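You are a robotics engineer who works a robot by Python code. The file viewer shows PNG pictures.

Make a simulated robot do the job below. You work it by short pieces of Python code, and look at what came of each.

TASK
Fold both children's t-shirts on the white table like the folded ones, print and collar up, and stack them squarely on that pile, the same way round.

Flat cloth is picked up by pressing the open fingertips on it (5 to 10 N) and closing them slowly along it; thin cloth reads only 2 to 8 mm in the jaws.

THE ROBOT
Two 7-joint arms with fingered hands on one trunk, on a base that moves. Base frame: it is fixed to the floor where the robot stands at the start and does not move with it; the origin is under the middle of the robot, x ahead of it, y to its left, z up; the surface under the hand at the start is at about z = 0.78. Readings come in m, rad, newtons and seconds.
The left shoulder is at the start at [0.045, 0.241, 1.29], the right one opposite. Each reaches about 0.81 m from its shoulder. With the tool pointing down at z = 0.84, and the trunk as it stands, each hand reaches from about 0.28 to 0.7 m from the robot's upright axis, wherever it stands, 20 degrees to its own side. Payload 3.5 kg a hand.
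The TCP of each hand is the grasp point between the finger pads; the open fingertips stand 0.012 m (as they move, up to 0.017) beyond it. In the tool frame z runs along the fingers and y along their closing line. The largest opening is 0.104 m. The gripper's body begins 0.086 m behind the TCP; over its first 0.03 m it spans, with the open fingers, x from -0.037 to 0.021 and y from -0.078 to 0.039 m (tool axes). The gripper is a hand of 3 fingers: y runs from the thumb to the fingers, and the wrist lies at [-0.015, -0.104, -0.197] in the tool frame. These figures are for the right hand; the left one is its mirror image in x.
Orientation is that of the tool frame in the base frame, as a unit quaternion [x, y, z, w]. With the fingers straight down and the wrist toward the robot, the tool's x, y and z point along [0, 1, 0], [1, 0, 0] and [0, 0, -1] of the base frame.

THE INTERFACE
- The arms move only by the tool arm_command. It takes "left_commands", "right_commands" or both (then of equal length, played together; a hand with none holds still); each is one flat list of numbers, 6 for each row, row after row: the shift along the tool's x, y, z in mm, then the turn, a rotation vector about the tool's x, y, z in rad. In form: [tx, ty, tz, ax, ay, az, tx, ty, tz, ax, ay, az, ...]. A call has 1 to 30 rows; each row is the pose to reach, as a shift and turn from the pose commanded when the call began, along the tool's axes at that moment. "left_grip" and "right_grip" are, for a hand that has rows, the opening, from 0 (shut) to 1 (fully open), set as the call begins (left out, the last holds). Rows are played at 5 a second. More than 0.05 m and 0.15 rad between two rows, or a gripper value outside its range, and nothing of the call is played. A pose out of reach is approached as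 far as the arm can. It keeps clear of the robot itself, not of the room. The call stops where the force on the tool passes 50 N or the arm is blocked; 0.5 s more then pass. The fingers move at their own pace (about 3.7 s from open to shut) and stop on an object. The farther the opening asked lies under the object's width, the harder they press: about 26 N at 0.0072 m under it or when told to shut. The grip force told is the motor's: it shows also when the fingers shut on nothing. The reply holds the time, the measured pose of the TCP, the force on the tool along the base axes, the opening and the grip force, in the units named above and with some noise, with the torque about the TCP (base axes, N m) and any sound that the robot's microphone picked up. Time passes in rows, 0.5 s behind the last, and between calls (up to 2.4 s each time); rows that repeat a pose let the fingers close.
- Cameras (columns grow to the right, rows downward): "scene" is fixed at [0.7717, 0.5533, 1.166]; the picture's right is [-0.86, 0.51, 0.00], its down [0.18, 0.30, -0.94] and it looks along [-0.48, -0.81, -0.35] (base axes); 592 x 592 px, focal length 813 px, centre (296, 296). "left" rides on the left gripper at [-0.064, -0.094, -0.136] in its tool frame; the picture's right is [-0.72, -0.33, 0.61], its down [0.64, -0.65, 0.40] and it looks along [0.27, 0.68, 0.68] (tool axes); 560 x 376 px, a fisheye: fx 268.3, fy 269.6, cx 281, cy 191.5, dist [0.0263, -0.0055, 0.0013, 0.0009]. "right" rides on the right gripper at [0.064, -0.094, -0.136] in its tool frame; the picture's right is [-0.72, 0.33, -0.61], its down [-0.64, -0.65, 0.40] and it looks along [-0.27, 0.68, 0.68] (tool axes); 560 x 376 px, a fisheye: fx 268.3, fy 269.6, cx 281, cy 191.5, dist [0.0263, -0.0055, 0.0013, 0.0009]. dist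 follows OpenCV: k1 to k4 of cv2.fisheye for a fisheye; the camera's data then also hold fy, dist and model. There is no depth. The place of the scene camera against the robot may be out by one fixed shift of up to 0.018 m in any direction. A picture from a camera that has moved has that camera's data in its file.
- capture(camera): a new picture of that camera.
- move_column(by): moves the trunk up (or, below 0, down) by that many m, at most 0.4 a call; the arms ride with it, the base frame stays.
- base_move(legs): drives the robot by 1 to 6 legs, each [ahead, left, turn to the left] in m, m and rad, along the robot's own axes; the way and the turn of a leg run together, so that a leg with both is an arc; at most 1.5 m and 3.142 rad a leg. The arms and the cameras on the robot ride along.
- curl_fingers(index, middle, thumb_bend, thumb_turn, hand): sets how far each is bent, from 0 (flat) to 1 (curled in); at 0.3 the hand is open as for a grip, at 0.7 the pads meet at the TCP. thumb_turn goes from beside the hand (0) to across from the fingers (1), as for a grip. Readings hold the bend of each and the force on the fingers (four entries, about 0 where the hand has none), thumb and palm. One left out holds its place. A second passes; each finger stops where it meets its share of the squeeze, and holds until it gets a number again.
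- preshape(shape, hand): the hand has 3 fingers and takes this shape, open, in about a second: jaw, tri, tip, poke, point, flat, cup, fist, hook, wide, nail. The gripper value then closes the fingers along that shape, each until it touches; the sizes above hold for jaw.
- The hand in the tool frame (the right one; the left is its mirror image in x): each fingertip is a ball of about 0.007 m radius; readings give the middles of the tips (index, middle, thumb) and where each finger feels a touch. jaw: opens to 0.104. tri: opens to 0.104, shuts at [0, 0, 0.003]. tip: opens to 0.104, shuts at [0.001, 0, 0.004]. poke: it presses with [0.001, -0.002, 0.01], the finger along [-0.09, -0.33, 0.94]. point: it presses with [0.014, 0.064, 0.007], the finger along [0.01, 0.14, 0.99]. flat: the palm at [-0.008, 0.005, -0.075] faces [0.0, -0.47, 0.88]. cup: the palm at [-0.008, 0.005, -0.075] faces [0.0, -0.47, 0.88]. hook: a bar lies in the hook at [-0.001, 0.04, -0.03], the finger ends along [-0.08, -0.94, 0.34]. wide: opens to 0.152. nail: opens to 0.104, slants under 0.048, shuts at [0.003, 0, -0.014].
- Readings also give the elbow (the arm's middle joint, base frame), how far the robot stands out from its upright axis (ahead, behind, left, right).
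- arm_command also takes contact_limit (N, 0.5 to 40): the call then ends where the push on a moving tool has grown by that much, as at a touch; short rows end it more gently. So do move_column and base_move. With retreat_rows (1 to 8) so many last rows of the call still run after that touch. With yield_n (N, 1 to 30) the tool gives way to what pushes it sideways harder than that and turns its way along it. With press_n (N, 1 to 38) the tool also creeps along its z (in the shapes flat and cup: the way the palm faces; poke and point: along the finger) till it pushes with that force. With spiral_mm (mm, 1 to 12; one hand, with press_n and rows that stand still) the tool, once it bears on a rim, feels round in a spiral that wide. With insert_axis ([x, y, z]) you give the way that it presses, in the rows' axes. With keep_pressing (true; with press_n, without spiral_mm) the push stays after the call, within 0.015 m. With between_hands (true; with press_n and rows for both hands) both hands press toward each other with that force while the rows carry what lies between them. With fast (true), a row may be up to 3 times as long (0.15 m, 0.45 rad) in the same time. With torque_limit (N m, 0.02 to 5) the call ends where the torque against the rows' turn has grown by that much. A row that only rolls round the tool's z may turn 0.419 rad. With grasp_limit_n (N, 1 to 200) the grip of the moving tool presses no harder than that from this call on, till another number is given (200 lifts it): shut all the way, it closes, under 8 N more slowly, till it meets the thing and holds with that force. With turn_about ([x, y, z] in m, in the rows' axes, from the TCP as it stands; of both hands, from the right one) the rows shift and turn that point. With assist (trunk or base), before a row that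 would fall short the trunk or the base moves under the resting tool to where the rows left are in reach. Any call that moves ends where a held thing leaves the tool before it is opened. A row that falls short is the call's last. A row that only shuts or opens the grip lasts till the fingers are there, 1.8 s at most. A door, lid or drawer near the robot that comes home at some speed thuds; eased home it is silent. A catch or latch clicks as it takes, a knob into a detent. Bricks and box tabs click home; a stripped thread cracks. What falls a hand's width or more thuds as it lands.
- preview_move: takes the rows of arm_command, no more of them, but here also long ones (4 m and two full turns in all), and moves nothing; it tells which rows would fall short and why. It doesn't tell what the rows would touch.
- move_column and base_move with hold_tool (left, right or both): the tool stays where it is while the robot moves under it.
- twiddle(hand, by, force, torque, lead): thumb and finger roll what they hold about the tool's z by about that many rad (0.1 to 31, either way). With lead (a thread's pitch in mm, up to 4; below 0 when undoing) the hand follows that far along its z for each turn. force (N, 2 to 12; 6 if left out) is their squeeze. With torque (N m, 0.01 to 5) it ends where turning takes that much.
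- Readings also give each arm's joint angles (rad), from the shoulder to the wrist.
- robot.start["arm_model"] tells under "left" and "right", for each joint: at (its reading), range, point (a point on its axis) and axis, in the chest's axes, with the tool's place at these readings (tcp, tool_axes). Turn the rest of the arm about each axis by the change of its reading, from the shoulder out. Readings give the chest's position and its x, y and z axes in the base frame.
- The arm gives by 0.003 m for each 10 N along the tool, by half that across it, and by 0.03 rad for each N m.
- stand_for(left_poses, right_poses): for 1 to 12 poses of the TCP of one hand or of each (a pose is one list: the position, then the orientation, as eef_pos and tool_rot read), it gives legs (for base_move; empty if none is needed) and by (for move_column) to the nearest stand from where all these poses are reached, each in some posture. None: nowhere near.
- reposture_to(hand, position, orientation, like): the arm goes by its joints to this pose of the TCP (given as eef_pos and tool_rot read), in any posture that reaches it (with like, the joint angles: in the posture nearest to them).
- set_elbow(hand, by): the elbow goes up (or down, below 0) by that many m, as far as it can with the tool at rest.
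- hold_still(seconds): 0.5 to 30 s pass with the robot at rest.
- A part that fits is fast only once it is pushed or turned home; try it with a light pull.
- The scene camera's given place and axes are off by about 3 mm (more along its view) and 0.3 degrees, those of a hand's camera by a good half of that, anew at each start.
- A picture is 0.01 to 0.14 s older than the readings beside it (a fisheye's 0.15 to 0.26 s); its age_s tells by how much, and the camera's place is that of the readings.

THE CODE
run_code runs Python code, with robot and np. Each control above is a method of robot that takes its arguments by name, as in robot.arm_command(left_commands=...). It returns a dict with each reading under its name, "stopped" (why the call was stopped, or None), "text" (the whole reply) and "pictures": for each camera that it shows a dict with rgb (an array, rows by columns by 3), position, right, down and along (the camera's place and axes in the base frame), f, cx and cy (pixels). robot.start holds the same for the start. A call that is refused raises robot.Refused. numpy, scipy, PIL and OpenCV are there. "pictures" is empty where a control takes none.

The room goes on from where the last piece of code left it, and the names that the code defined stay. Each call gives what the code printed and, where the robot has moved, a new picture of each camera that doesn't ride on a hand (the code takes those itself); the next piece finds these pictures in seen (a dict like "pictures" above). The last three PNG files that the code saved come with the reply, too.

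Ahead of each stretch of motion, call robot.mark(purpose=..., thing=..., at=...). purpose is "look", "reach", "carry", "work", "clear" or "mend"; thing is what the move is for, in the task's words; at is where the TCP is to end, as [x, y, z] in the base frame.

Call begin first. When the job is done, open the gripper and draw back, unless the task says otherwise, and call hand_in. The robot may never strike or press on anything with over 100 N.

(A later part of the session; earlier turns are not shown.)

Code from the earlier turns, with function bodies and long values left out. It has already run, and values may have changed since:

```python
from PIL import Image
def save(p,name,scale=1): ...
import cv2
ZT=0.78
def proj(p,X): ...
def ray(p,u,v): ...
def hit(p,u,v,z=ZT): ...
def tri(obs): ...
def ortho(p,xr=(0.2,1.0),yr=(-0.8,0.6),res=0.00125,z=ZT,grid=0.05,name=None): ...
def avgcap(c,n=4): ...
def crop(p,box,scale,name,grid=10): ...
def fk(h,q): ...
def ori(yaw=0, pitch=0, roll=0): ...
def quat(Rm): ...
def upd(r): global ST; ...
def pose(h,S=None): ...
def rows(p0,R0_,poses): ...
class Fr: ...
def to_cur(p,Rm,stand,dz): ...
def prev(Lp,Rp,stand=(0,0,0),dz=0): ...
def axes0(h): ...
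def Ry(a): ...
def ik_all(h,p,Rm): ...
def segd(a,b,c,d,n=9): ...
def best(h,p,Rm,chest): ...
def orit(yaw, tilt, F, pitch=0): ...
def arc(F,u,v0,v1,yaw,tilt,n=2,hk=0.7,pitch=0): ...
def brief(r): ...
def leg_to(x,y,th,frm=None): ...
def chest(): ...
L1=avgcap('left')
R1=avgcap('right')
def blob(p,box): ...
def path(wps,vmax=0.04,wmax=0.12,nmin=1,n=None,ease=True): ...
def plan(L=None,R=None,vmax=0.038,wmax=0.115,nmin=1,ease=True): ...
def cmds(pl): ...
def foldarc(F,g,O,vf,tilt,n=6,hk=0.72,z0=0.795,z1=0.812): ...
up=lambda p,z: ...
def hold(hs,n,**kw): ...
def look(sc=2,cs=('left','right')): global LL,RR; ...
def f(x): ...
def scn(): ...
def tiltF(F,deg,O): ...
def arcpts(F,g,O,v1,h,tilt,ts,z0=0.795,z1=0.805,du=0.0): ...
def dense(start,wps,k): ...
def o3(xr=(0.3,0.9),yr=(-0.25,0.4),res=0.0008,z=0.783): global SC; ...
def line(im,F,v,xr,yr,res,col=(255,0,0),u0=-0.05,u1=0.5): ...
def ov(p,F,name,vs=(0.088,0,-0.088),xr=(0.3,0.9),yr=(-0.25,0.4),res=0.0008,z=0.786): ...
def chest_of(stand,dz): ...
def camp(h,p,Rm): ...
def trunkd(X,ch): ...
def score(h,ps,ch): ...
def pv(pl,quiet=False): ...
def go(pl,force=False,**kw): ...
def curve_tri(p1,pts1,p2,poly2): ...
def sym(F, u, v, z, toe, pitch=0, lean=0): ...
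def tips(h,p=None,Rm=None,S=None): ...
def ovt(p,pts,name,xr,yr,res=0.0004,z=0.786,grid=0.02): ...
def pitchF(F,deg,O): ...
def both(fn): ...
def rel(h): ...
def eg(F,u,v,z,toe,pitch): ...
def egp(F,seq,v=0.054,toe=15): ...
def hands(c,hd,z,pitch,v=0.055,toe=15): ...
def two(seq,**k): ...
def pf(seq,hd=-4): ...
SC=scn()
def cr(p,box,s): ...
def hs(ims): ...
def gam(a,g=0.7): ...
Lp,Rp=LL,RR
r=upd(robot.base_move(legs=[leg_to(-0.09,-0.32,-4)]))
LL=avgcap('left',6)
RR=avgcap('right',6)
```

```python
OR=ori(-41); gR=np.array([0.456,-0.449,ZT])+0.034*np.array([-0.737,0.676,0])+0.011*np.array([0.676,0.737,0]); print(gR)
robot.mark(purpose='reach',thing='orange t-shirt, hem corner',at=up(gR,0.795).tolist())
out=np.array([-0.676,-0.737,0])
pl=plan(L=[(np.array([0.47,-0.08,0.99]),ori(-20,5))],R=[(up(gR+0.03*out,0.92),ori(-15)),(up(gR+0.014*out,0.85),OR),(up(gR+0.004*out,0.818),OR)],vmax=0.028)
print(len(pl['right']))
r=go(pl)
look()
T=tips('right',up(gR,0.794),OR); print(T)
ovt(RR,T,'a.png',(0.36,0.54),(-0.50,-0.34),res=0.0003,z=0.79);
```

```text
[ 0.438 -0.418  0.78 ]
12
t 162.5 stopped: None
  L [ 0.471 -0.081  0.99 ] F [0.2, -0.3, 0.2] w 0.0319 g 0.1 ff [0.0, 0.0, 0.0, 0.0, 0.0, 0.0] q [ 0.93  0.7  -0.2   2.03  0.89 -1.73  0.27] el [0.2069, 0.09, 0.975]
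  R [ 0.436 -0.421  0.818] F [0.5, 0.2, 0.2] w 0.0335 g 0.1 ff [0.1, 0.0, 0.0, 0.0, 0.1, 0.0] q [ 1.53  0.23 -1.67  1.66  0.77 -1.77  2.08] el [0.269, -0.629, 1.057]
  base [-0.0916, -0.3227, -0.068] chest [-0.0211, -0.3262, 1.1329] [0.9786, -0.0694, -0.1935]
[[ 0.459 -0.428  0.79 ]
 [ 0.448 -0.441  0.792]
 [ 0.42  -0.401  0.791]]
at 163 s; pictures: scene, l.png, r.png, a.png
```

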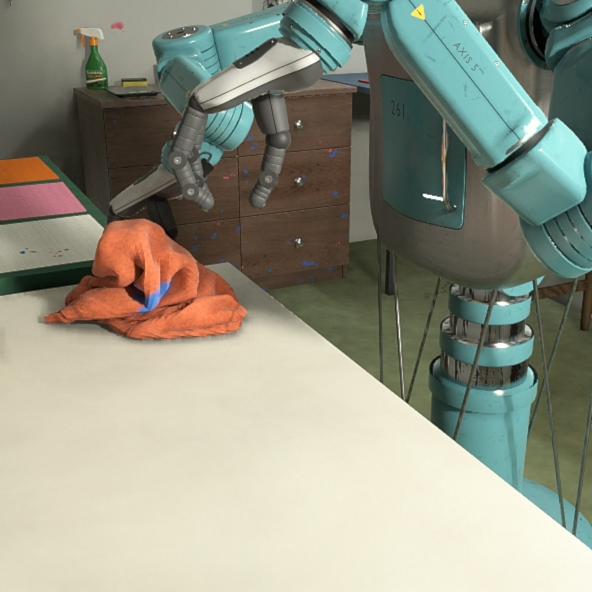

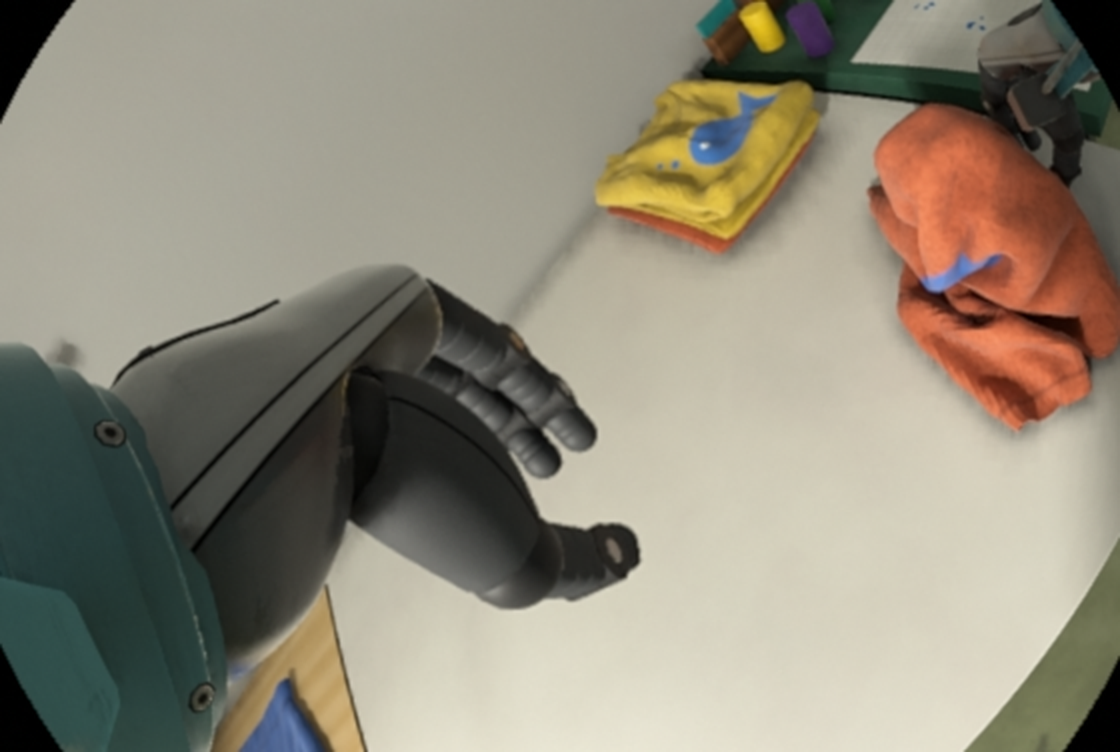

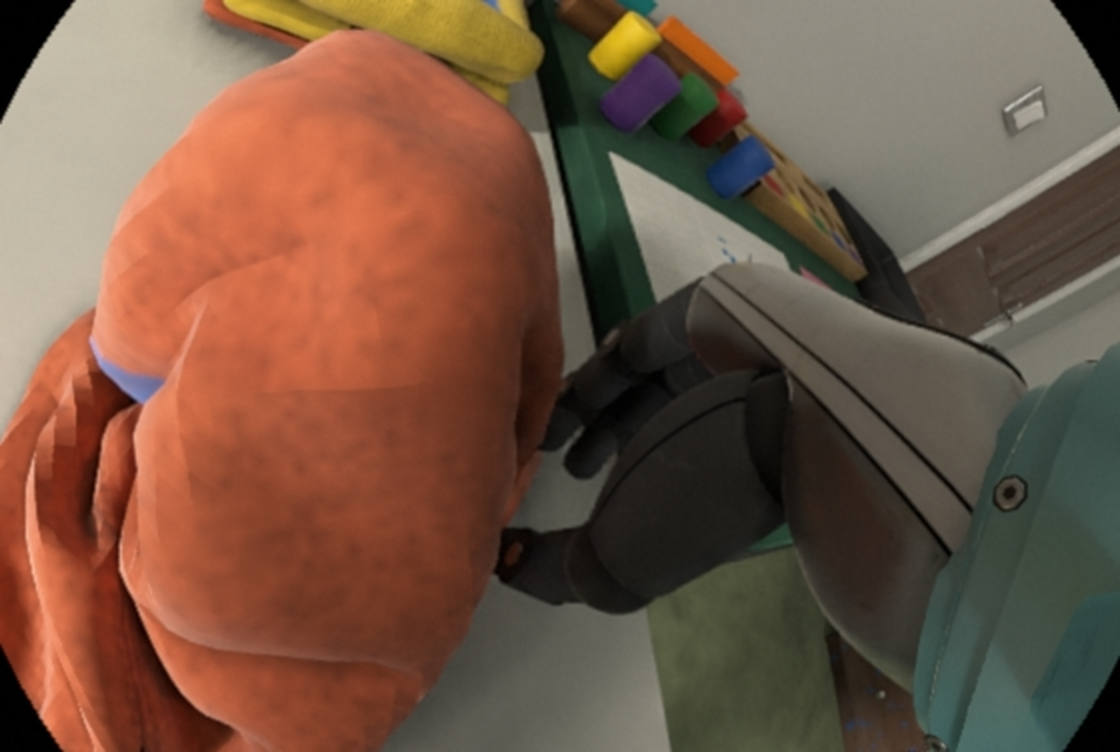

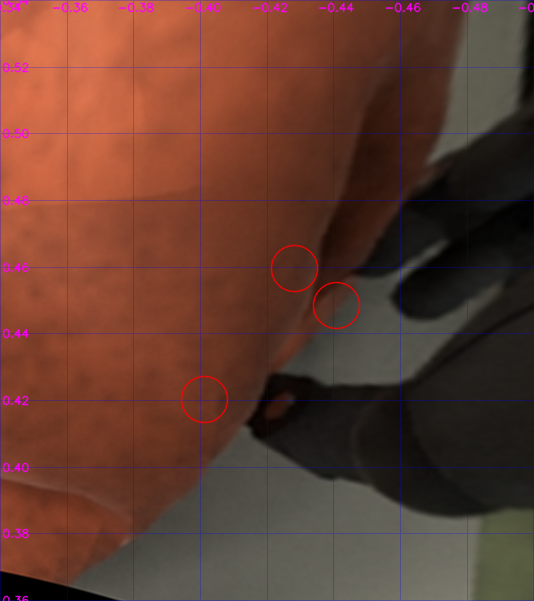

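```python
gR=gR-0.004*out
r=go({'right':[(up(gR+0.003*out,0.81),OR),(up(gR,0.803),OR),(up(gR,0.797),OR)]})
r=hold(['right'],3,press_n=7)
r=hold(['right'],3,press_n=7,right_grip=0)
robot.mark(purpose='carry',thing='orange t-shirt, lift it by the hem corner to shake it out',at=[0.50,-0.12,1.36])
pl=plan(R=[(up(gR+0.015*out,0.85),OR),(np.array([0.44,-0.42,0.95]),ori(-30,8))],vmax=0.03)
r=go(pl)
look()
```

```text
t 163.6 stopped: None
  L [ 0.471 -0.081  0.99 ] F [0.1, -0.5, 0.1] w 0.0319 g 0.0 ff [0.1, 0.1, 0.0, 0.0, 0.0, 0.0] q [ 0.93  0.7  -0.2   2.03  0.89 -1.73  0.27] el [0.2069, 0.09, 0.975]
  R [ 0.441 -0.415  0.798] F [0.3, 0.9, 0.6] w 0.0298 g 5.7 ff [0.0, 0.0, 0.0, 0.0, 0.0, 0.0] q [ 1.5   0.2  -1.69  1.59  0.74 -1.74  2.07] el [0.268, -0.619, 1.046]
  base [-0.0916, -0.3227, -0.068] chest [-0.0212, -0.3262, 1.1329] [0.9787, -0.0694, -0.1934]
t 164.7 stopped: None
  L [ 0.47  -0.081  0.99 ] F [-0.2, -0.6, 0.4] w 0.0319 g 0.1 ff [0.1, 0.0, 0.0, 0.0, 0.1, 0.1] q [ 0.93  0.7  -0.2   2.03  0.89 -1.73  0.27] el [0.2061, 0.09, 0.975]
  R [ 0.442 -0.415  0.795] F [-0.2, -0.3, 5.5] w 0.0244 g 0.4 ff [0.0, 0.1, 0.1, 0.0, 0.0, 0.1] q [ 1.49  0.2  -1.69  1.59  0.73 -1.73  2.07] el [0.268, -0.619, 1.045]
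  base [-0.0916, -0.3227, -0.068] chest [-0.0216, -0.3262, 1.1329] [0.9787, -0.0694, -0.1931]
t 166.2 stopped: None
  L [ 0.47 -0.08  0.99] F [-0.1, -0.3, -0.3] w 0.0319 g 0.1 ff [0.1, 0.0, 0.1, 0.1, 0.0, 0.0] q [ 0.93  0.7  -0.2   2.03  0.89 -1.73  0.27] el [0.2061, 0.09, 0.975]
  R [ 0.443 -0.414  0.794] F [1.0, 0.0, 7.2] w 0.0073 g 25.5 ff [0.1, 0.0, 0.0, 0.0, 0.1, 0.1] q [ 1.49  0.2  -1.69  1.58  0.72 -1.73  2.08] el [0.268, -0.619, 1.044]
  base [-0.0915, -0.3227, -0.068] chest [-0.0215, -0.3259, 1.1329] [0.9787, -0.0694, -0.1931]
t 168.2 stopped: None
  L [ 0.471 -0.081  0.99 ] F [0.2, -0.5, 0.2] w 0.0319 g 0.0 ff [0.1, 0.0, 0.0, 0.0, 0.0, 0.0] q [ 0.93  0.7  -0.2   2.03  0.89 -1.73  0.28] el [0.207, 0.09, 0.975]
  R [ 0.44  -0.421  0.946] F [0.4, 0.8, -1.0] w 0.0064 g 25.7 ff [0.0, 0.0, 0.0, 0.1, 0.0, 0.0] q [ 1.9   0.27 -1.72  1.86  0.97 -1.78  2.  ] el [0.273, -0.64, 1.166]
  base [-0.0916, -0.3227, -0.068] chest [-0.0211, -0.3261, 1.1326] [0.9786, -0.0694, -0.1937]
at 168 s; pictures: scene, l.png, r.png
```

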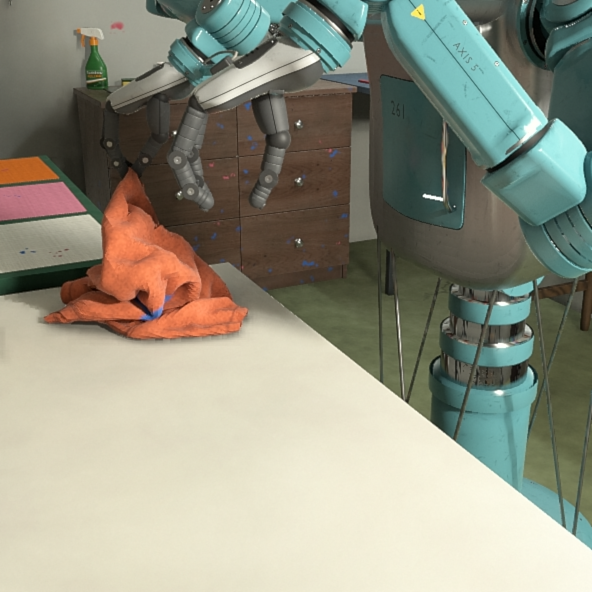

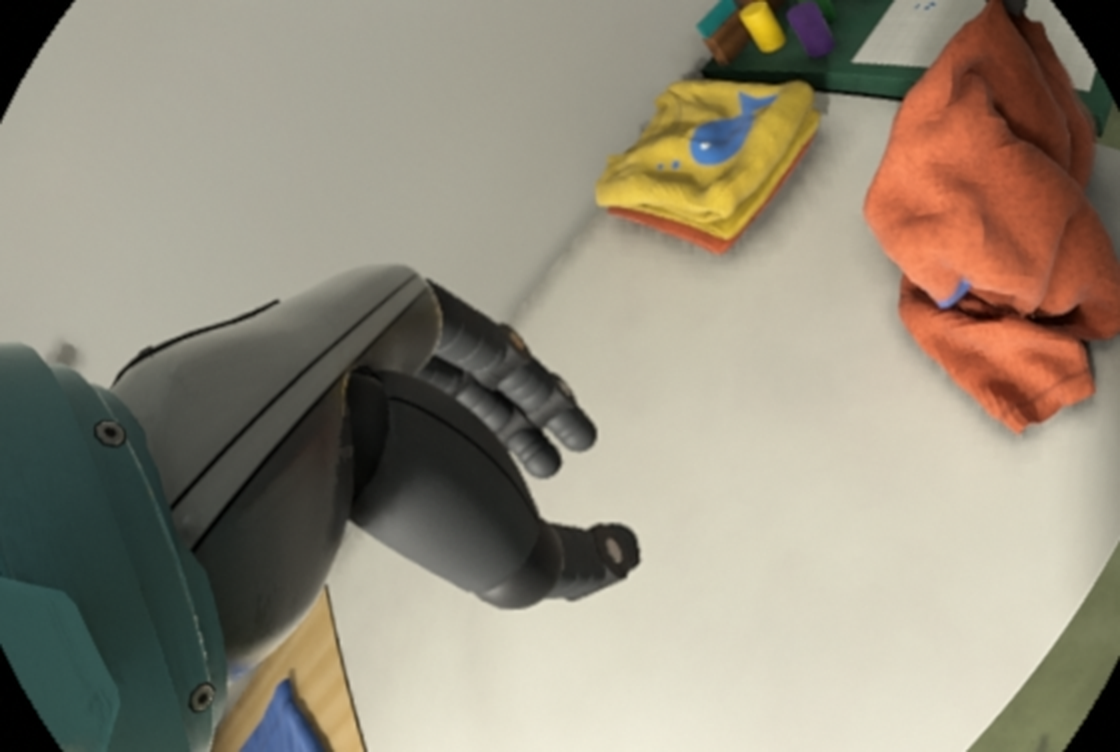

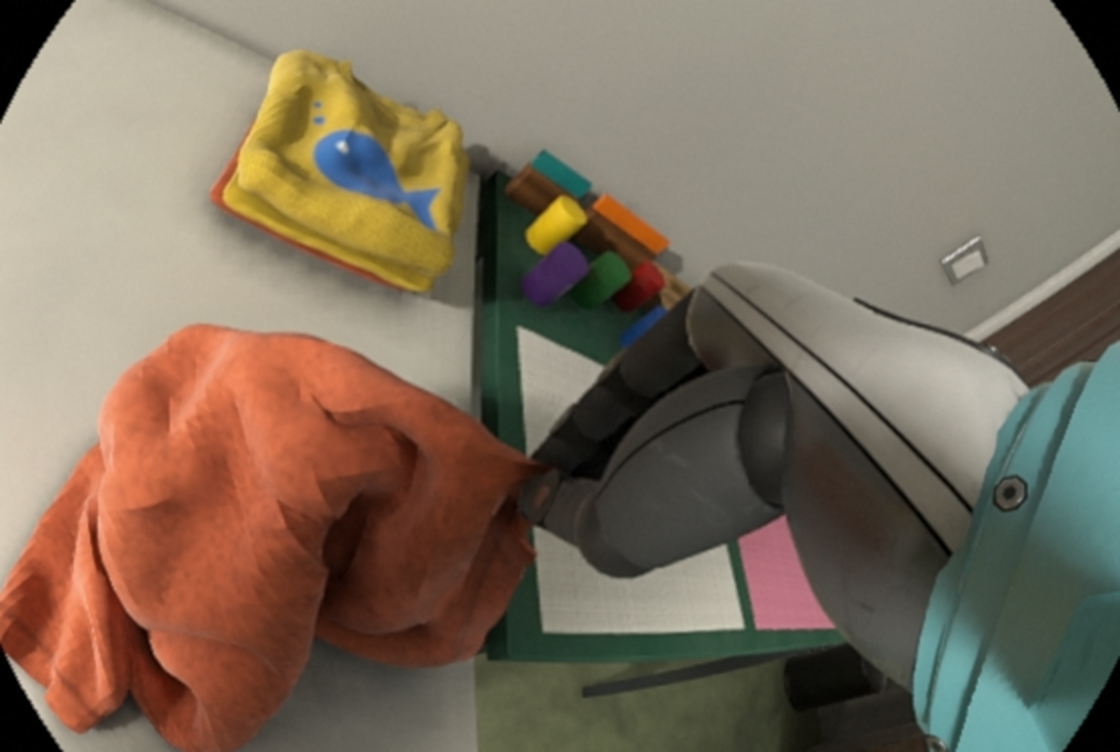

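```python
r=upd(robot.move_column(by=0.22)); brief(r)
pl=plan(R=[(np.array([0.46,-0.42,1.29]),ori(-5,25)),(np.array([0.49,-0.43,1.40]),ori(15,42))],L=[(np.array([0.42,-0.08,1.15]),ori(-35,20))],vmax=0.035)
r=go(pl)
r=upd(robot.base_move(legs=[leg_to(-0.05,0.05,-4)])); brief(r)
r=upd(robot.hold_still(seconds=1.0))
look()
```

```text
t 174.1 stopped: None
  L [ 0.47  -0.08   1.208] F [-0.2, -0.2, -0.2] w 0.0319 g 0.1 ff [0.0, 0.0, 0.0, 0.0, 0.0, 0.1] q [ 0.92  0.69 -0.37  1.79  0.88 -1.59  0.22] el [0.175, 0.086, 1.22]
  R [ 0.44  -0.421  1.165] F [0.5, 0.0, -0.9] w 0.0064 g 25.7 ff [0.0, 0.1, 0.1, 0.1, 0.0, 0.1] q [ 1.28  0.19 -1.18  1.63  0.42 -1.96  1.48] el [0.213, -0.614, 1.265]
  base [-0.0915, -0.3227, -0.068] chest [-0.0757, -0.3223, 1.352] [0.9967, -0.0707, -0.0408]
t 177.3 stopped: None
  L [ 0.42  -0.08   1.152] F [0.1, -0.3, 0.0] w 0.0319 g 0.1 ff [0.0, 0.1, 0.0, 0.1, 0.0, 0.1] q [ 0.37  0.83 -0.07  2.04  1.08 -1.13 -0.07] el [0.07, 0.13, 1.165]
  R [ 0.49  -0.429  1.401] F [1.2, 0.6, -1.0] w 0.0062 g 26.6 ff [0.1, 0.0, 0.0, 0.1, 0.0, 0.0] q [ 1.52  0.54 -1.01  1.86  0.56 -1.18  0.9 ] el [0.188, -0.717, 1.34]
  base [-0.0916, -0.3227, -0.068] chest [-0.076, -0.3224, 1.3512] [0.9967, -0.0707, -0.0408]
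t 180.1 stopped: None
  L [0.462 0.297 1.151] F [0.0, -0.2, -0.6] w 0.0319 g 0.0 ff [0.1, 0.0, 0.0, 0.1, 0.0, 0.1] q [ 0.37  0.83 -0.07  2.04  1.08 -1.13 -0.07] el [0.111, 0.505, 1.165]
  R [ 0.533 -0.051  1.401] F [1.4, 0.9, -0.7] w 0.0062 g 25.9 ff [0.1, 0.0, 0.0, 0.0, 0.1, 0.0] q [ 1.52  0.54 -1.01  1.86  0.56 -1.18  0.9 ] el [0.232, -0.342, 1.34]
  base [-0.0497, 0.0527, -0.071] chest [-0.033, 0.0528, 1.3512] [0.9969, -0.0673, -0.041]
at 181 s; pictures: scene, l.png, r.png
```

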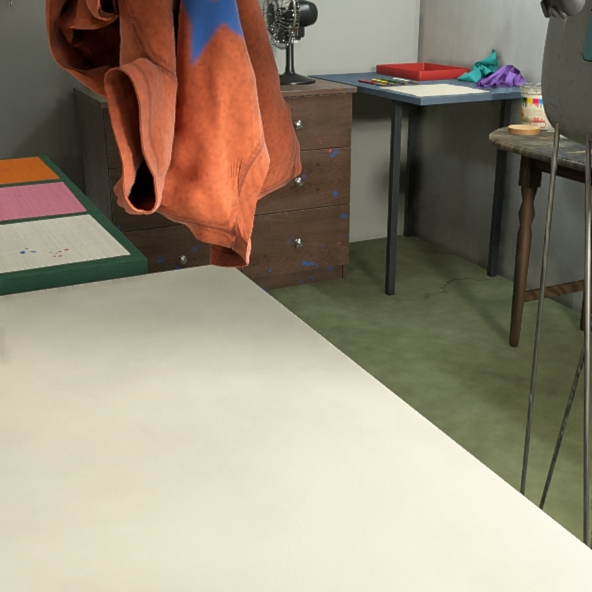

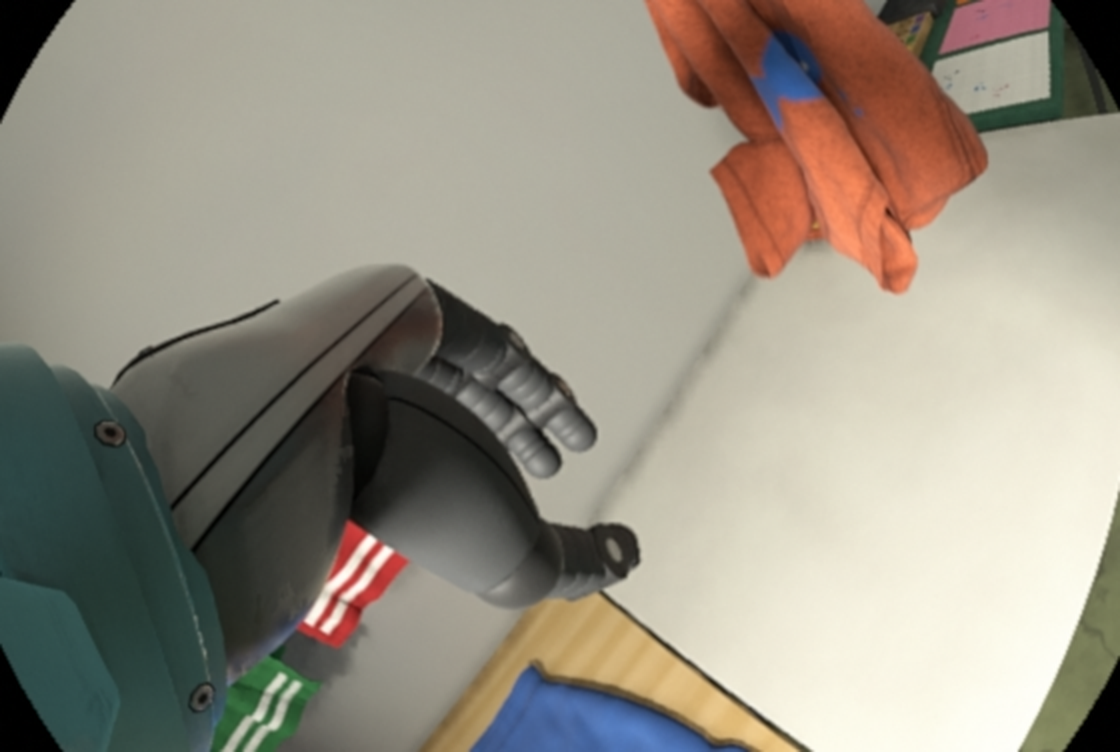

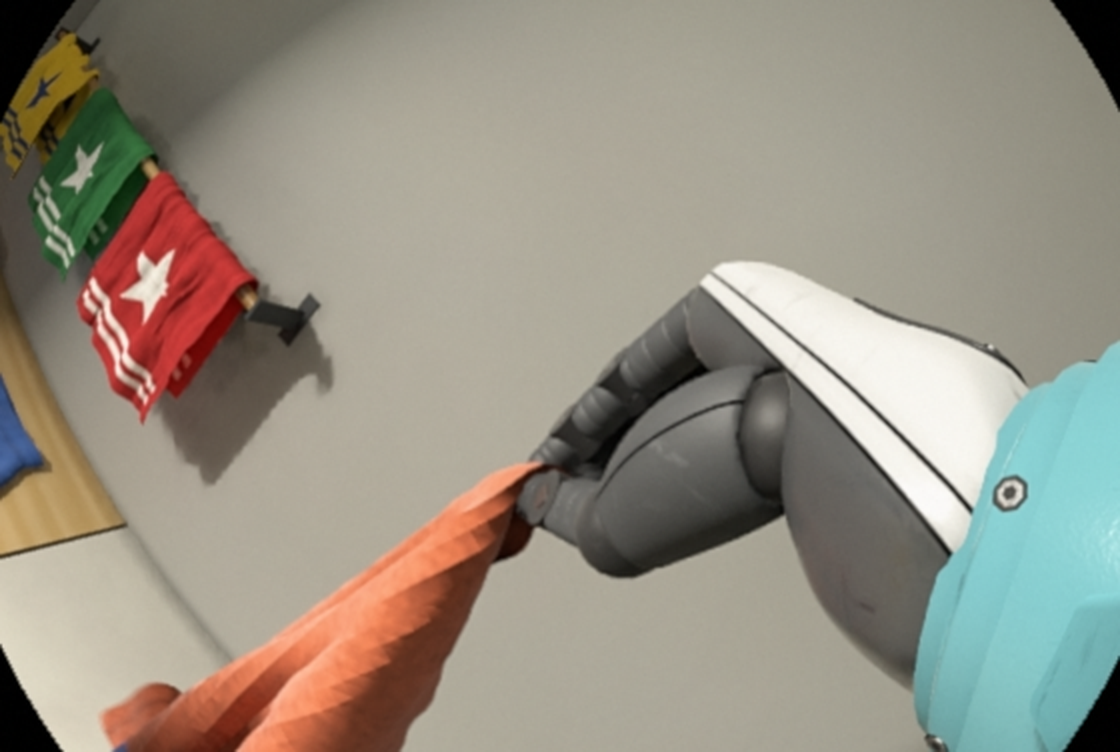

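```python
def campic(h,p,Rm):
    ref=LL if h=='left' else RR; p0,R0_=pose(h); T=Rm@R0_.T
    q=dict(ref); q['position']=p+T@(ref['position']-p0)
    for k in ('right','down','along'): q[k]=T@ref[k]
    return q
line3=np.array([[0.55,-0.05,z] for z in (0.95,1.1,1.25,1.40)])
for p,o in [((0.45,0.25,1.18),(-35,50,0)),((0.45,0.25,1.18),(-50,60,0)),((0.5,0.25,1.18),(-40,70,0)),((0.55,0.25,1.18),(-50,65,0)),((0.55,0.25,1.2),(-40,45,-30)),((0.6,0.25,1.2),(-55,60,-15)),((0.62,0.2,1.2),(-60,60,-20))]:
    Rm=ori(*o); print(p,o,proj(campic('left',np.array(p),Rm),line3).round().tolist(),round(score('left',[(np.array(p),Rm)],chest()),2))
SC=scn(); Image.fromarray(gam(hs([cr(SC,(30,0,320,280),2),cr(LL,(310,0,510,160),3)]),0.8)).save('a.png')
```

```text
(0.45, 0.25, 1.18) (-35, 50, 0) [[497.0, 228.0], [449.0, 156.0], [386.0, 82.0], [321.0, 21.0]] 0.33
(0.45, 0.25, 1.18) (-50, 60, 0) [[479.0, 276.0], [431.0, 208.0], [373.0, 140.0], [318.0, 82.0]] 0.6
(0.5, 0.25, 1.18) (-40, 70, 0) [[555.0, 277.0], [499.0, 194.0], [429.0, 117.0], [364.0, 61.0]] 0.73
(0.55, 0.25, 1.18) (-50, 65, 0) [[541.0, 267.0], [486.0, 186.0], [418.0, 108.0], [352.0, 50.0]] 0.85
(0.55, 0.25, 1.2) (-40, 45, -30) [[475.0, 313.0], [479.0, 229.0], [469.0, 124.0], [442.0, 20.0]] 0.91
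(0.6, 0.25, 1.2) (-55, 60, -15) [[526.0, 311.0], [502.0, 220.0], [458.0, 122.0], [405.0, 39.0]] 0.56
(0.62, 0.2, 1.2) (-60, 60, -20) [[508.0, 345.0], [493.0, 247.0], [456.0, 134.0], [406.0, 38.0]] 0.31
at 184 s; pictures: a.png
```

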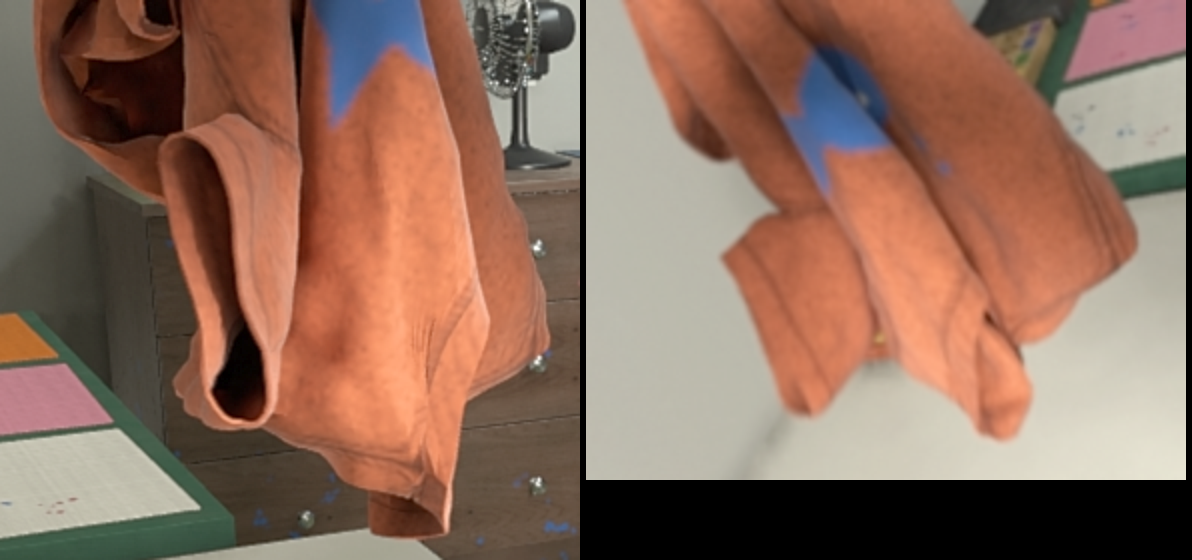

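```python
robot.mark(purpose='reach',thing='orange t-shirt, other hem corner',at=[0.62,0.0,1.12])
pl=plan(L=[(np.array([0.60,0.21,1.18]),ori(-52,58,-15))]); r=go(pl,left_grip=0.7)
LL=avgcap('left',6); SC=scn(); RR=avgcap('right',3)
Image.fromarray(gam(cr(LL,(340,0,560,376),3),0.8)).save('a.png')
```

```text
t 186.6 stopped: None
  L [0.599 0.21  1.18 ] F [1.7, 0.6, -1.5] w 0.0711 g 0.1 ff [0.0, 0.1, 0.0, 0.1, 0.0, 0.0] q [ 0.68  0.34 -0.01  1.2   1.75 -0.93 -1.02] el [0.202, 0.377, 1.139]
  R [ 0.533 -0.052  1.401] F [1.4, 1.1, -0.5] w 0.0062 g 25.5 ff [0.0, 0.0, 0.0, 0.0, 0.1, 0.0] q [ 1.52  0.54 -1.01  1.86  0.56 -1.18  0.9 ] el [0.232, -0.342, 1.34]
  base [-0.0497, 0.053, -0.071] chest [-0.0332, 0.0525, 1.3512] [0.9969, -0.0674, -0.0408]
at 187 s; pictures: scene, a.png
```

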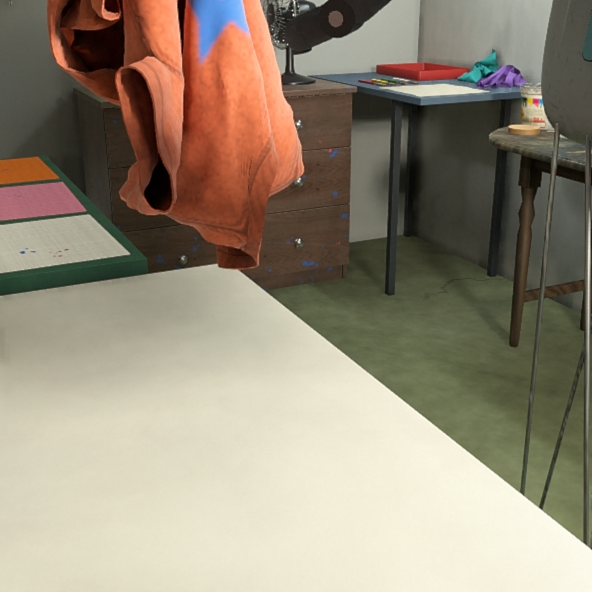

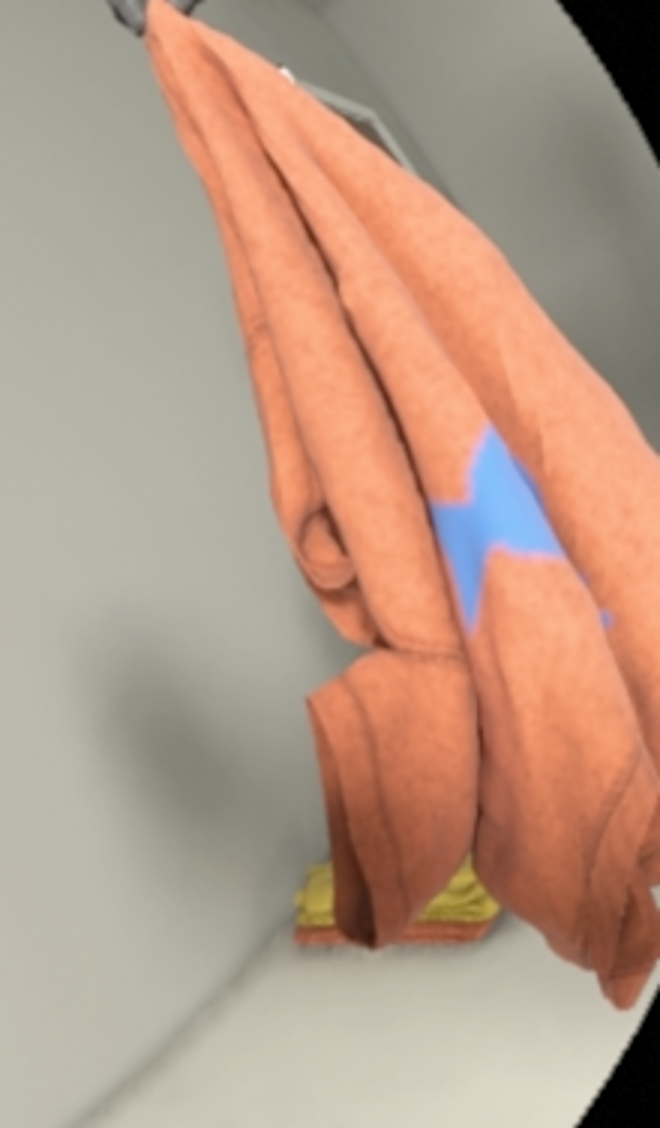

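```python
robot.mark(purpose='work',thing='orange t-shirt, turn its free hem corner to the left hand',at=[0.45,-0.04,1.31])
pl=plan(R=[(np.array([0.49,-0.045,1.36]),ori(60,30)),(np.array([0.45,-0.04,1.31]),ori(105,22))],L=[(np.array([0.50,0.25,1.09]),ori(-55,58,-15))],wmax=0.085)
print(len(pl['right']))
r=go(pl)
r=upd(robot.hold_still(seconds=2.0))
LL=avgcap('left',4); SC=scn(); RR=avgcap('right',3)
Image.fromarray(gam(cr(LL,(320,0,560,376),3),0.8)).save('a.png'); Image.fromarray(gam(cr(SC,(100,0,460,380),3),0.8)).save('b.png')
```

```text
22
t 191.5 stopped: None
  L [0.5   0.249 1.091] F [2.3, 0.9, -1.1] w 0.0711 g 0.0 ff [0.1, 0.0, 0.0, 0.1, 0.1, 0.1] q [ 0.3   0.36  0.15  1.4   1.9  -1.06 -1.19] el [0.111, 0.395, 1.087]
  R [ 0.45 -0.04  1.31] F [-0.6, 0.8, -0.1] w 0.006 g 26.0 ff [0.0, 0.0, 0.0, 0.0, 0.0, 0.0] q [ 1.53  0.29 -0.88  0.89  2.08 -1.7  -1.12] el [0.261, -0.274, 1.346]
  base [-0.0497, 0.053, -0.071] chest [-0.0332, 0.0523, 1.3511] [0.9969, -0.0674, -0.0408]
at 194 s; pictures: scene, a.png, b.png
```

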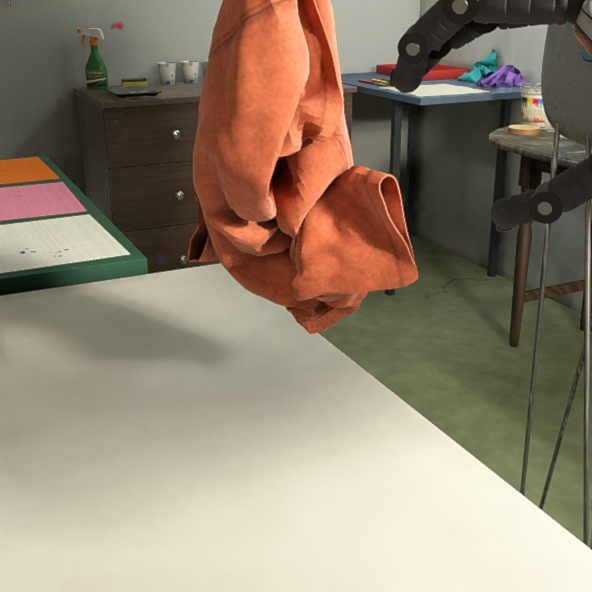

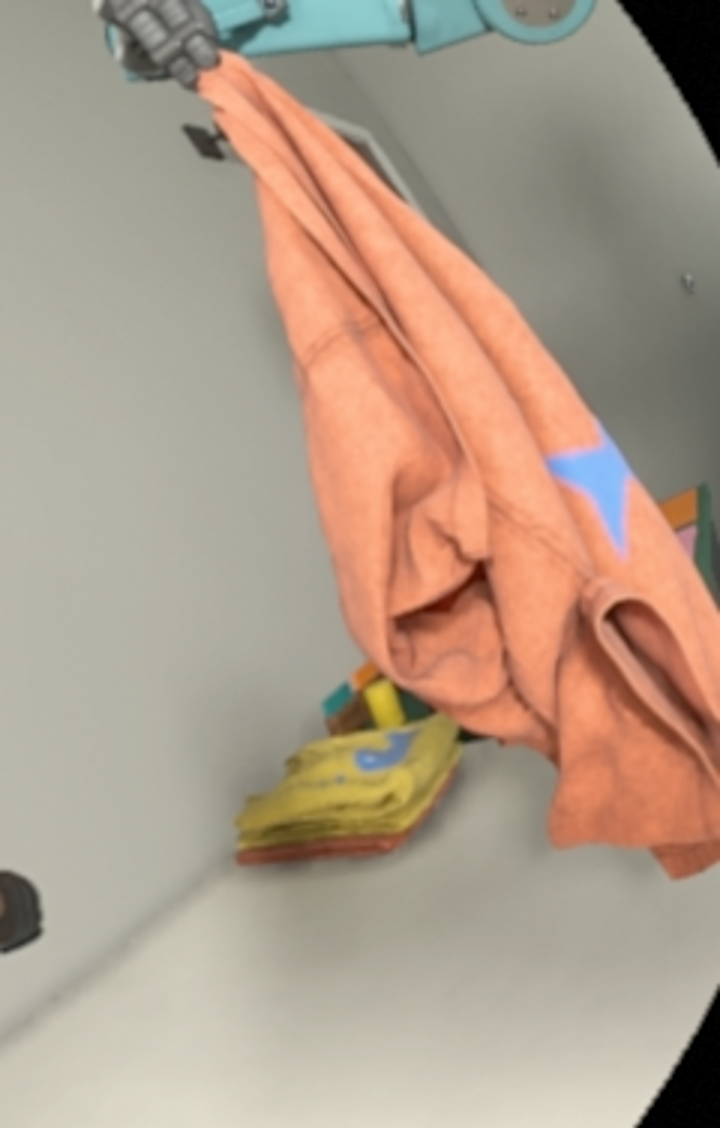

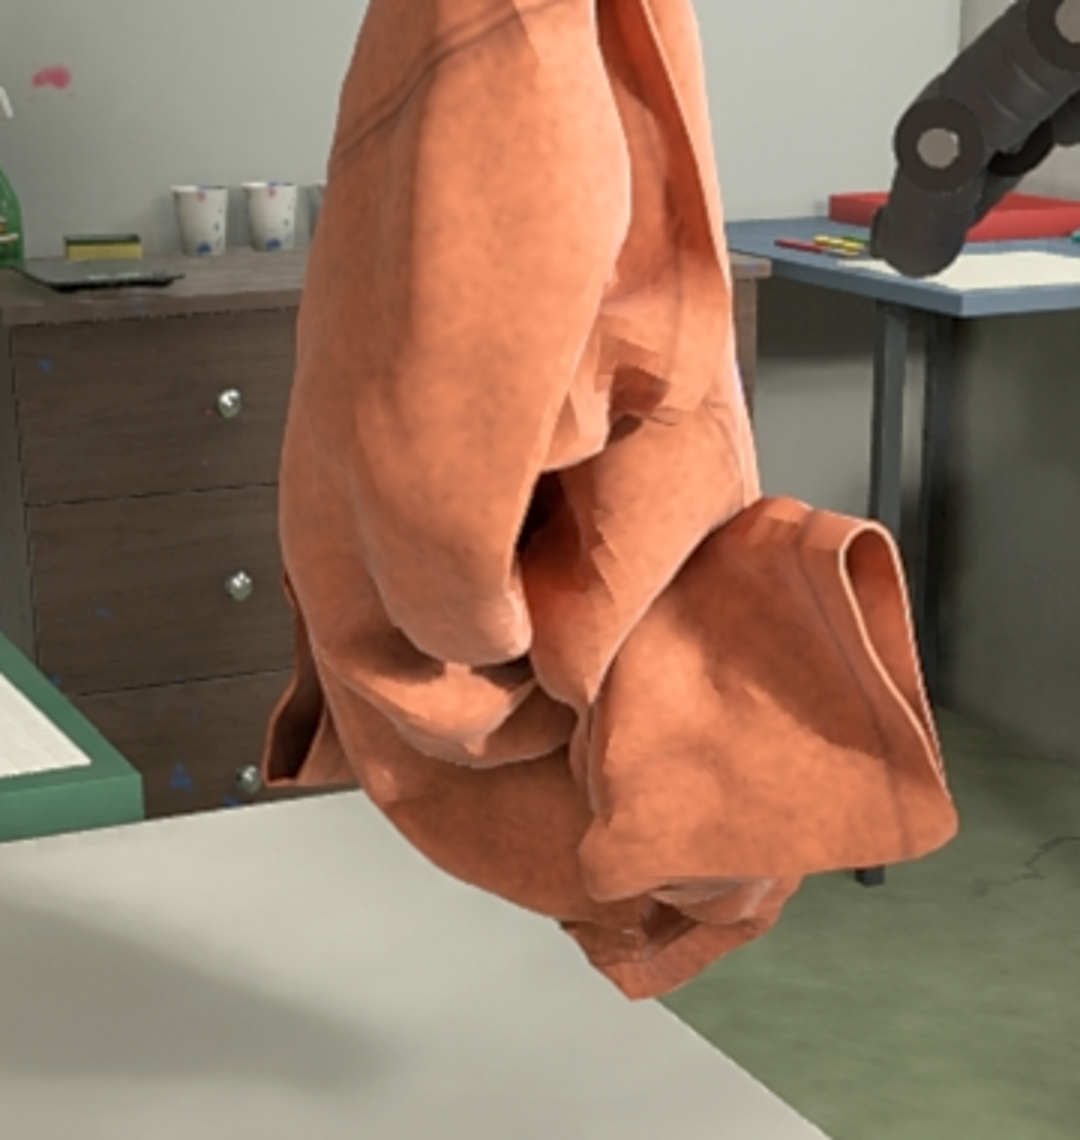

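```python
S0=SC
r=upd(robot.hold_still(seconds=2.0))
LL=avgcap('left',6); SC=scn()
print('change',np.abs(SC['rgb'].astype(int)-S0['rgb'])[50:330,180:430].mean())
def cropg(p,box,scale,name,g=1.0,grid=10):
    q=dict(p); a=p['rgb'].astype(float); sub=a[box[1]:box[3],box[0]:box[2]]
    b=cv2.GaussianBlur(a,(0,0),2.0); a=np.clip(a+1.2*(a-b),0,255); q['rgb']=gam(a,g); crop(q,box,scale,name,grid)
cropg(SC,(240,0,390,200),5,'a.png'); cropg(LL,(410,80,540,240),6,'b.png')
```

```text
change 2.4187714285714286
at 196 s; pictures: scene, a.png, b.png
```

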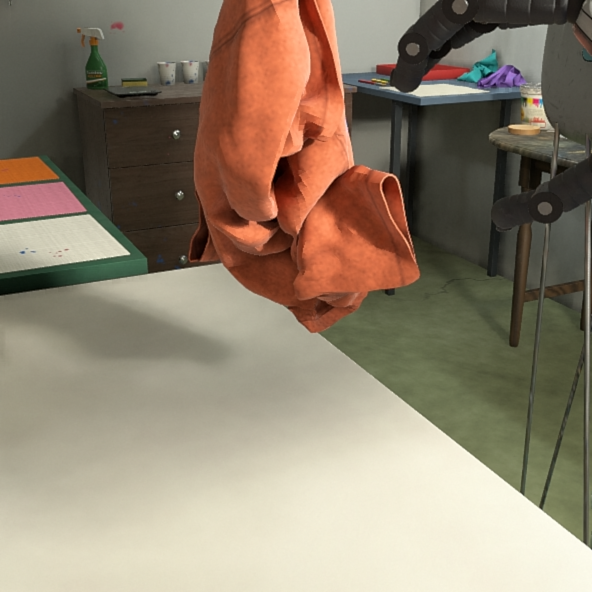

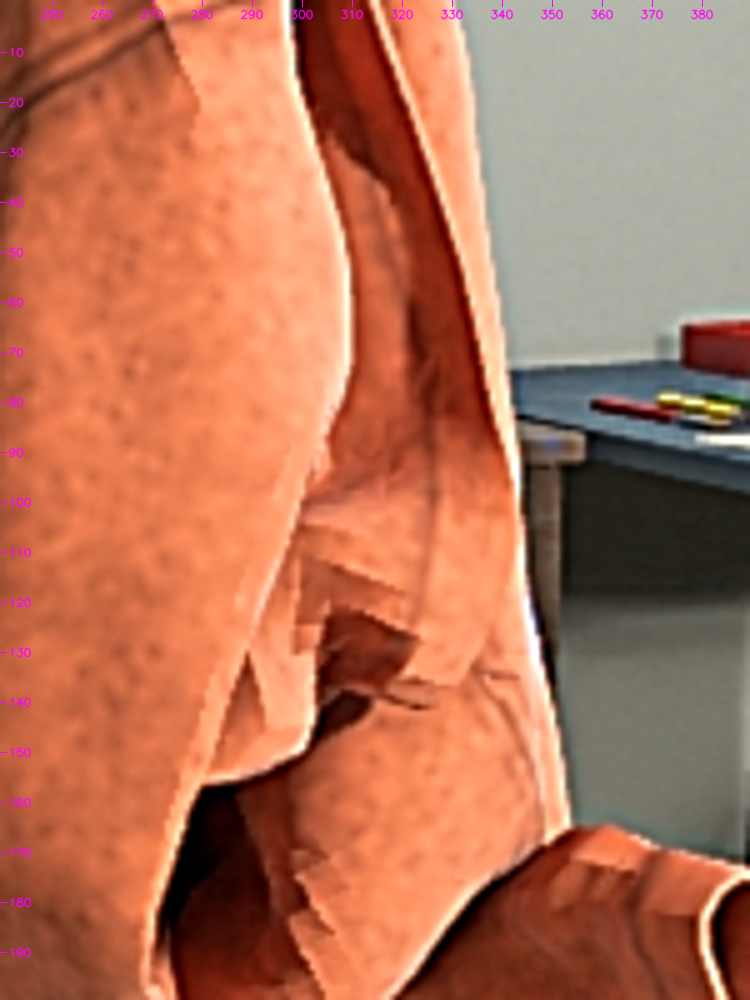

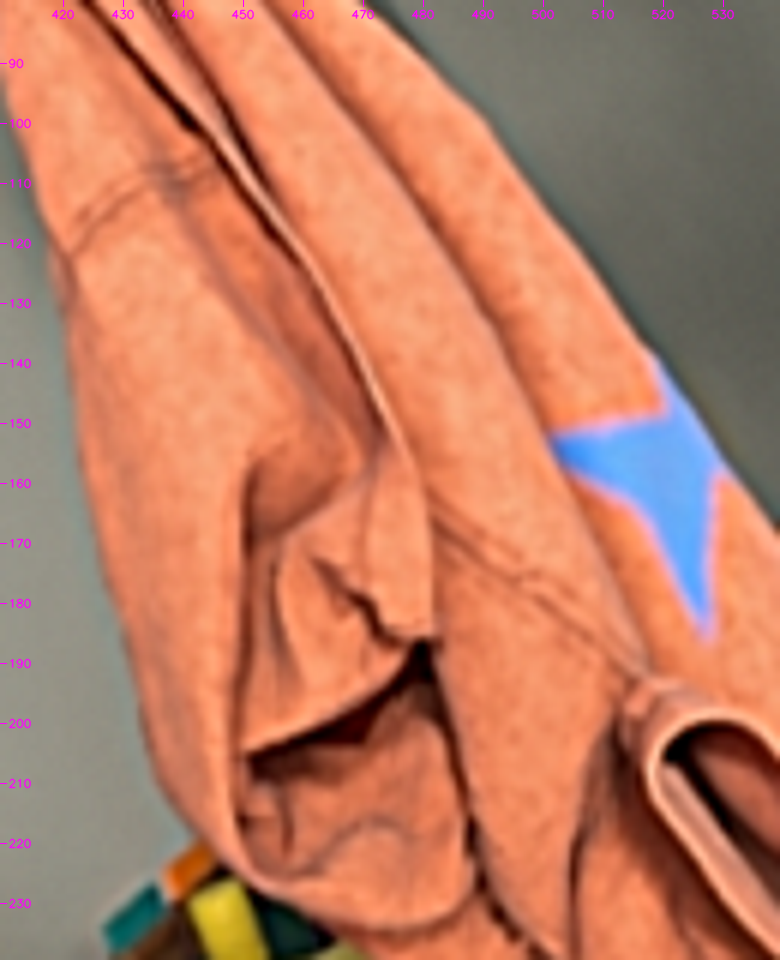

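```python
print('TCP',pose('right')[0])
edgeS=[(314,0),(321,18),(327,35),(334,62),(341,92),(341,108),(337,126),(331,137),(315,139),(302,149),(280,157)]
for X,e in curve_tri(LL,[(445,100),(460,120),(470,140),(477,155),(480,168),(481,184),(465,197),(452,204)],SC,edgeS): print('edge',X,round(e,4),proj(SC,X).round())
for X,e in curve_tri(LL,[(483,166),(495,175),(505,183),(515,192)],SC,[(330,125),(335,136),(342,146),(347,158),(349,168)]): print('seam',X,round(e,4),proj(SC,X).round())
for X,e in curve_tri(LL,[(471,160),(470,172)],SC,[(322,60),(326,90),(325,110),(323,125)]): print('stitch in',X,round(e,4),proj(SC,X).round())
for X,e in curve_tri(LL,[(422,118),(432,111),(444,106)],SC,[(210,54),(240,26),(255,14),(272,5),(290,0),(298,-3)]): print('seam2',X,round(e,4),proj(SC,X).round())
print('cuff top',tri([(SC,390,175),(LL,522,200)]))
print(LL['position'])
```

```text
TCP [ 0.45 -0.04  1.31]
edge [ 0.439 -0.002  1.159] 0.0028 [315.  -4.]
edge [0.432 0.006 1.13 ] 0.0001 [327.  36.]
edge [0.43  0.016 1.103] 0.0 [336.  72.]
edge [0.429 0.021 1.085] 0.0001 [341.  98.]
edge [0.432 0.023 1.07 ] 0.0 [339. 117.]
edge [0.443 0.004 1.05 ] 0.0 [313. 140.]
edge [0.467 0.012 1.044] 0.0 [293. 152.]
edge [0.484 0.021 1.043] 0.0001 [280. 157.]
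seam [0.431 0.01  1.066] 0.0036 [330. 120.]
seam [0.423 0.003 1.053] 0.0 [334. 134.]
seam [0.414 0.004 1.04 ] 0.0 [343. 150.]
seam [0.407 0.002 1.025] 0.0001 [349. 166.]
stitch in [0.44  0.016 1.082] 0.0 [325. 101.]
stitch in [0.445 0.023 1.07 ] 0.0 [324. 118.]
seam2 [0.474 0.013 1.155] 0.0 [286.   1.]
seam2 [0.46  0.004 1.157] 0.0 [296.  -2.]
seam2 [ 0.447 -0.015  1.158] 0.0 [297.  -3.]
cuff top (array([0.396, 0.044, 1.024]), [np.float64(0.00026555541605630887), np.float64(0.0002655554160564811)])
[0.353 0.347 1.099]
at 196 s; pictures: none, as the robot has not moved
```

```python
robot.mark(purpose='carry',thing='orange t-shirt, lay it print down on the table',at=[0.38,0.06,0.83])
r=upd(robot.base_move(legs=[leg_to(0.05,0.12,-4)])); brief(r)
print([round(score('right',[(np.array(p),ori(*o))],chest()),2) for p,o in [((0.77,0.03,1.28),(45,35)),((0.6,0.04,1.05),(48,20)),((0.39,0.06,0.83),(55,0))]])
pl=plan(R=[(np.array([0.68,0.03,1.31]),ori(70,30)),(np.array([0.775,0.03,1.285]),ori(45,35))],L=[(np.array([0.50,0.36,1.12]),ori(-20,15))],vmax=0.022,wmax=0.07)
print(len(pl['right']))
r=go(pl)
look()
```

```text
t 197.5 stopped: None
  L [0.6   0.319 1.09 ] F [1.8, 0.4, -1.5] w 0.0711 g 0.1 ff [0.1, 0.0, 0.1, 0.0, 0.1, 0.1] q [ 0.31  0.37  0.15  1.39  1.9  -1.07 -1.19] el [0.211, 0.464, 1.088]
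  R [0.55 0.03 1.31] F [-0.5, 0.3, -0.2] w 0.0059 g 25.9 ff [0.0, 0.0, 0.0, 0.0, 0.0, 0.0] q [ 1.54  0.29 -0.88  0.89  2.08 -1.7  -1.12] el [0.361, -0.205, 1.346]
  base [0.0518, 0.122, -0.063] chest [0.0671, 0.1206, 1.351] [0.997, -0.0649, -0.0417]
[np.float64(0.13), np.float64(0.97), np.float64(0.59)]
18
t 202.4 stopped: None
  L [0.5   0.36  1.121] F [0.3, -0.4, 0.0] w 0.0711 g 0.1 ff [0.0, 0.0, 0.0, 0.0, 0.1, 0.0] q [ 0.14  0.72  0.01  2.35  0.7  -1.34  0.27] el [0.167, 0.554, 1.128]
  R [0.773 0.03  1.286] F [0.2, 0.9, -0.5] w 0.0012 g 26.0 ff [0.1, 0.0, 0.1, 0.0, 0.1, 0.0] q [ 1.5   0.14 -0.86  0.55  1.7  -0.78 -0.82] el [0.371, -0.16, 1.337]
  base [0.0522, 0.1222, -0.063] chest [0.0663, 0.1201, 1.3514] [0.9971, -0.0649, -0.0408]
at 203 s; pictures: scene, l.png, r.png
```

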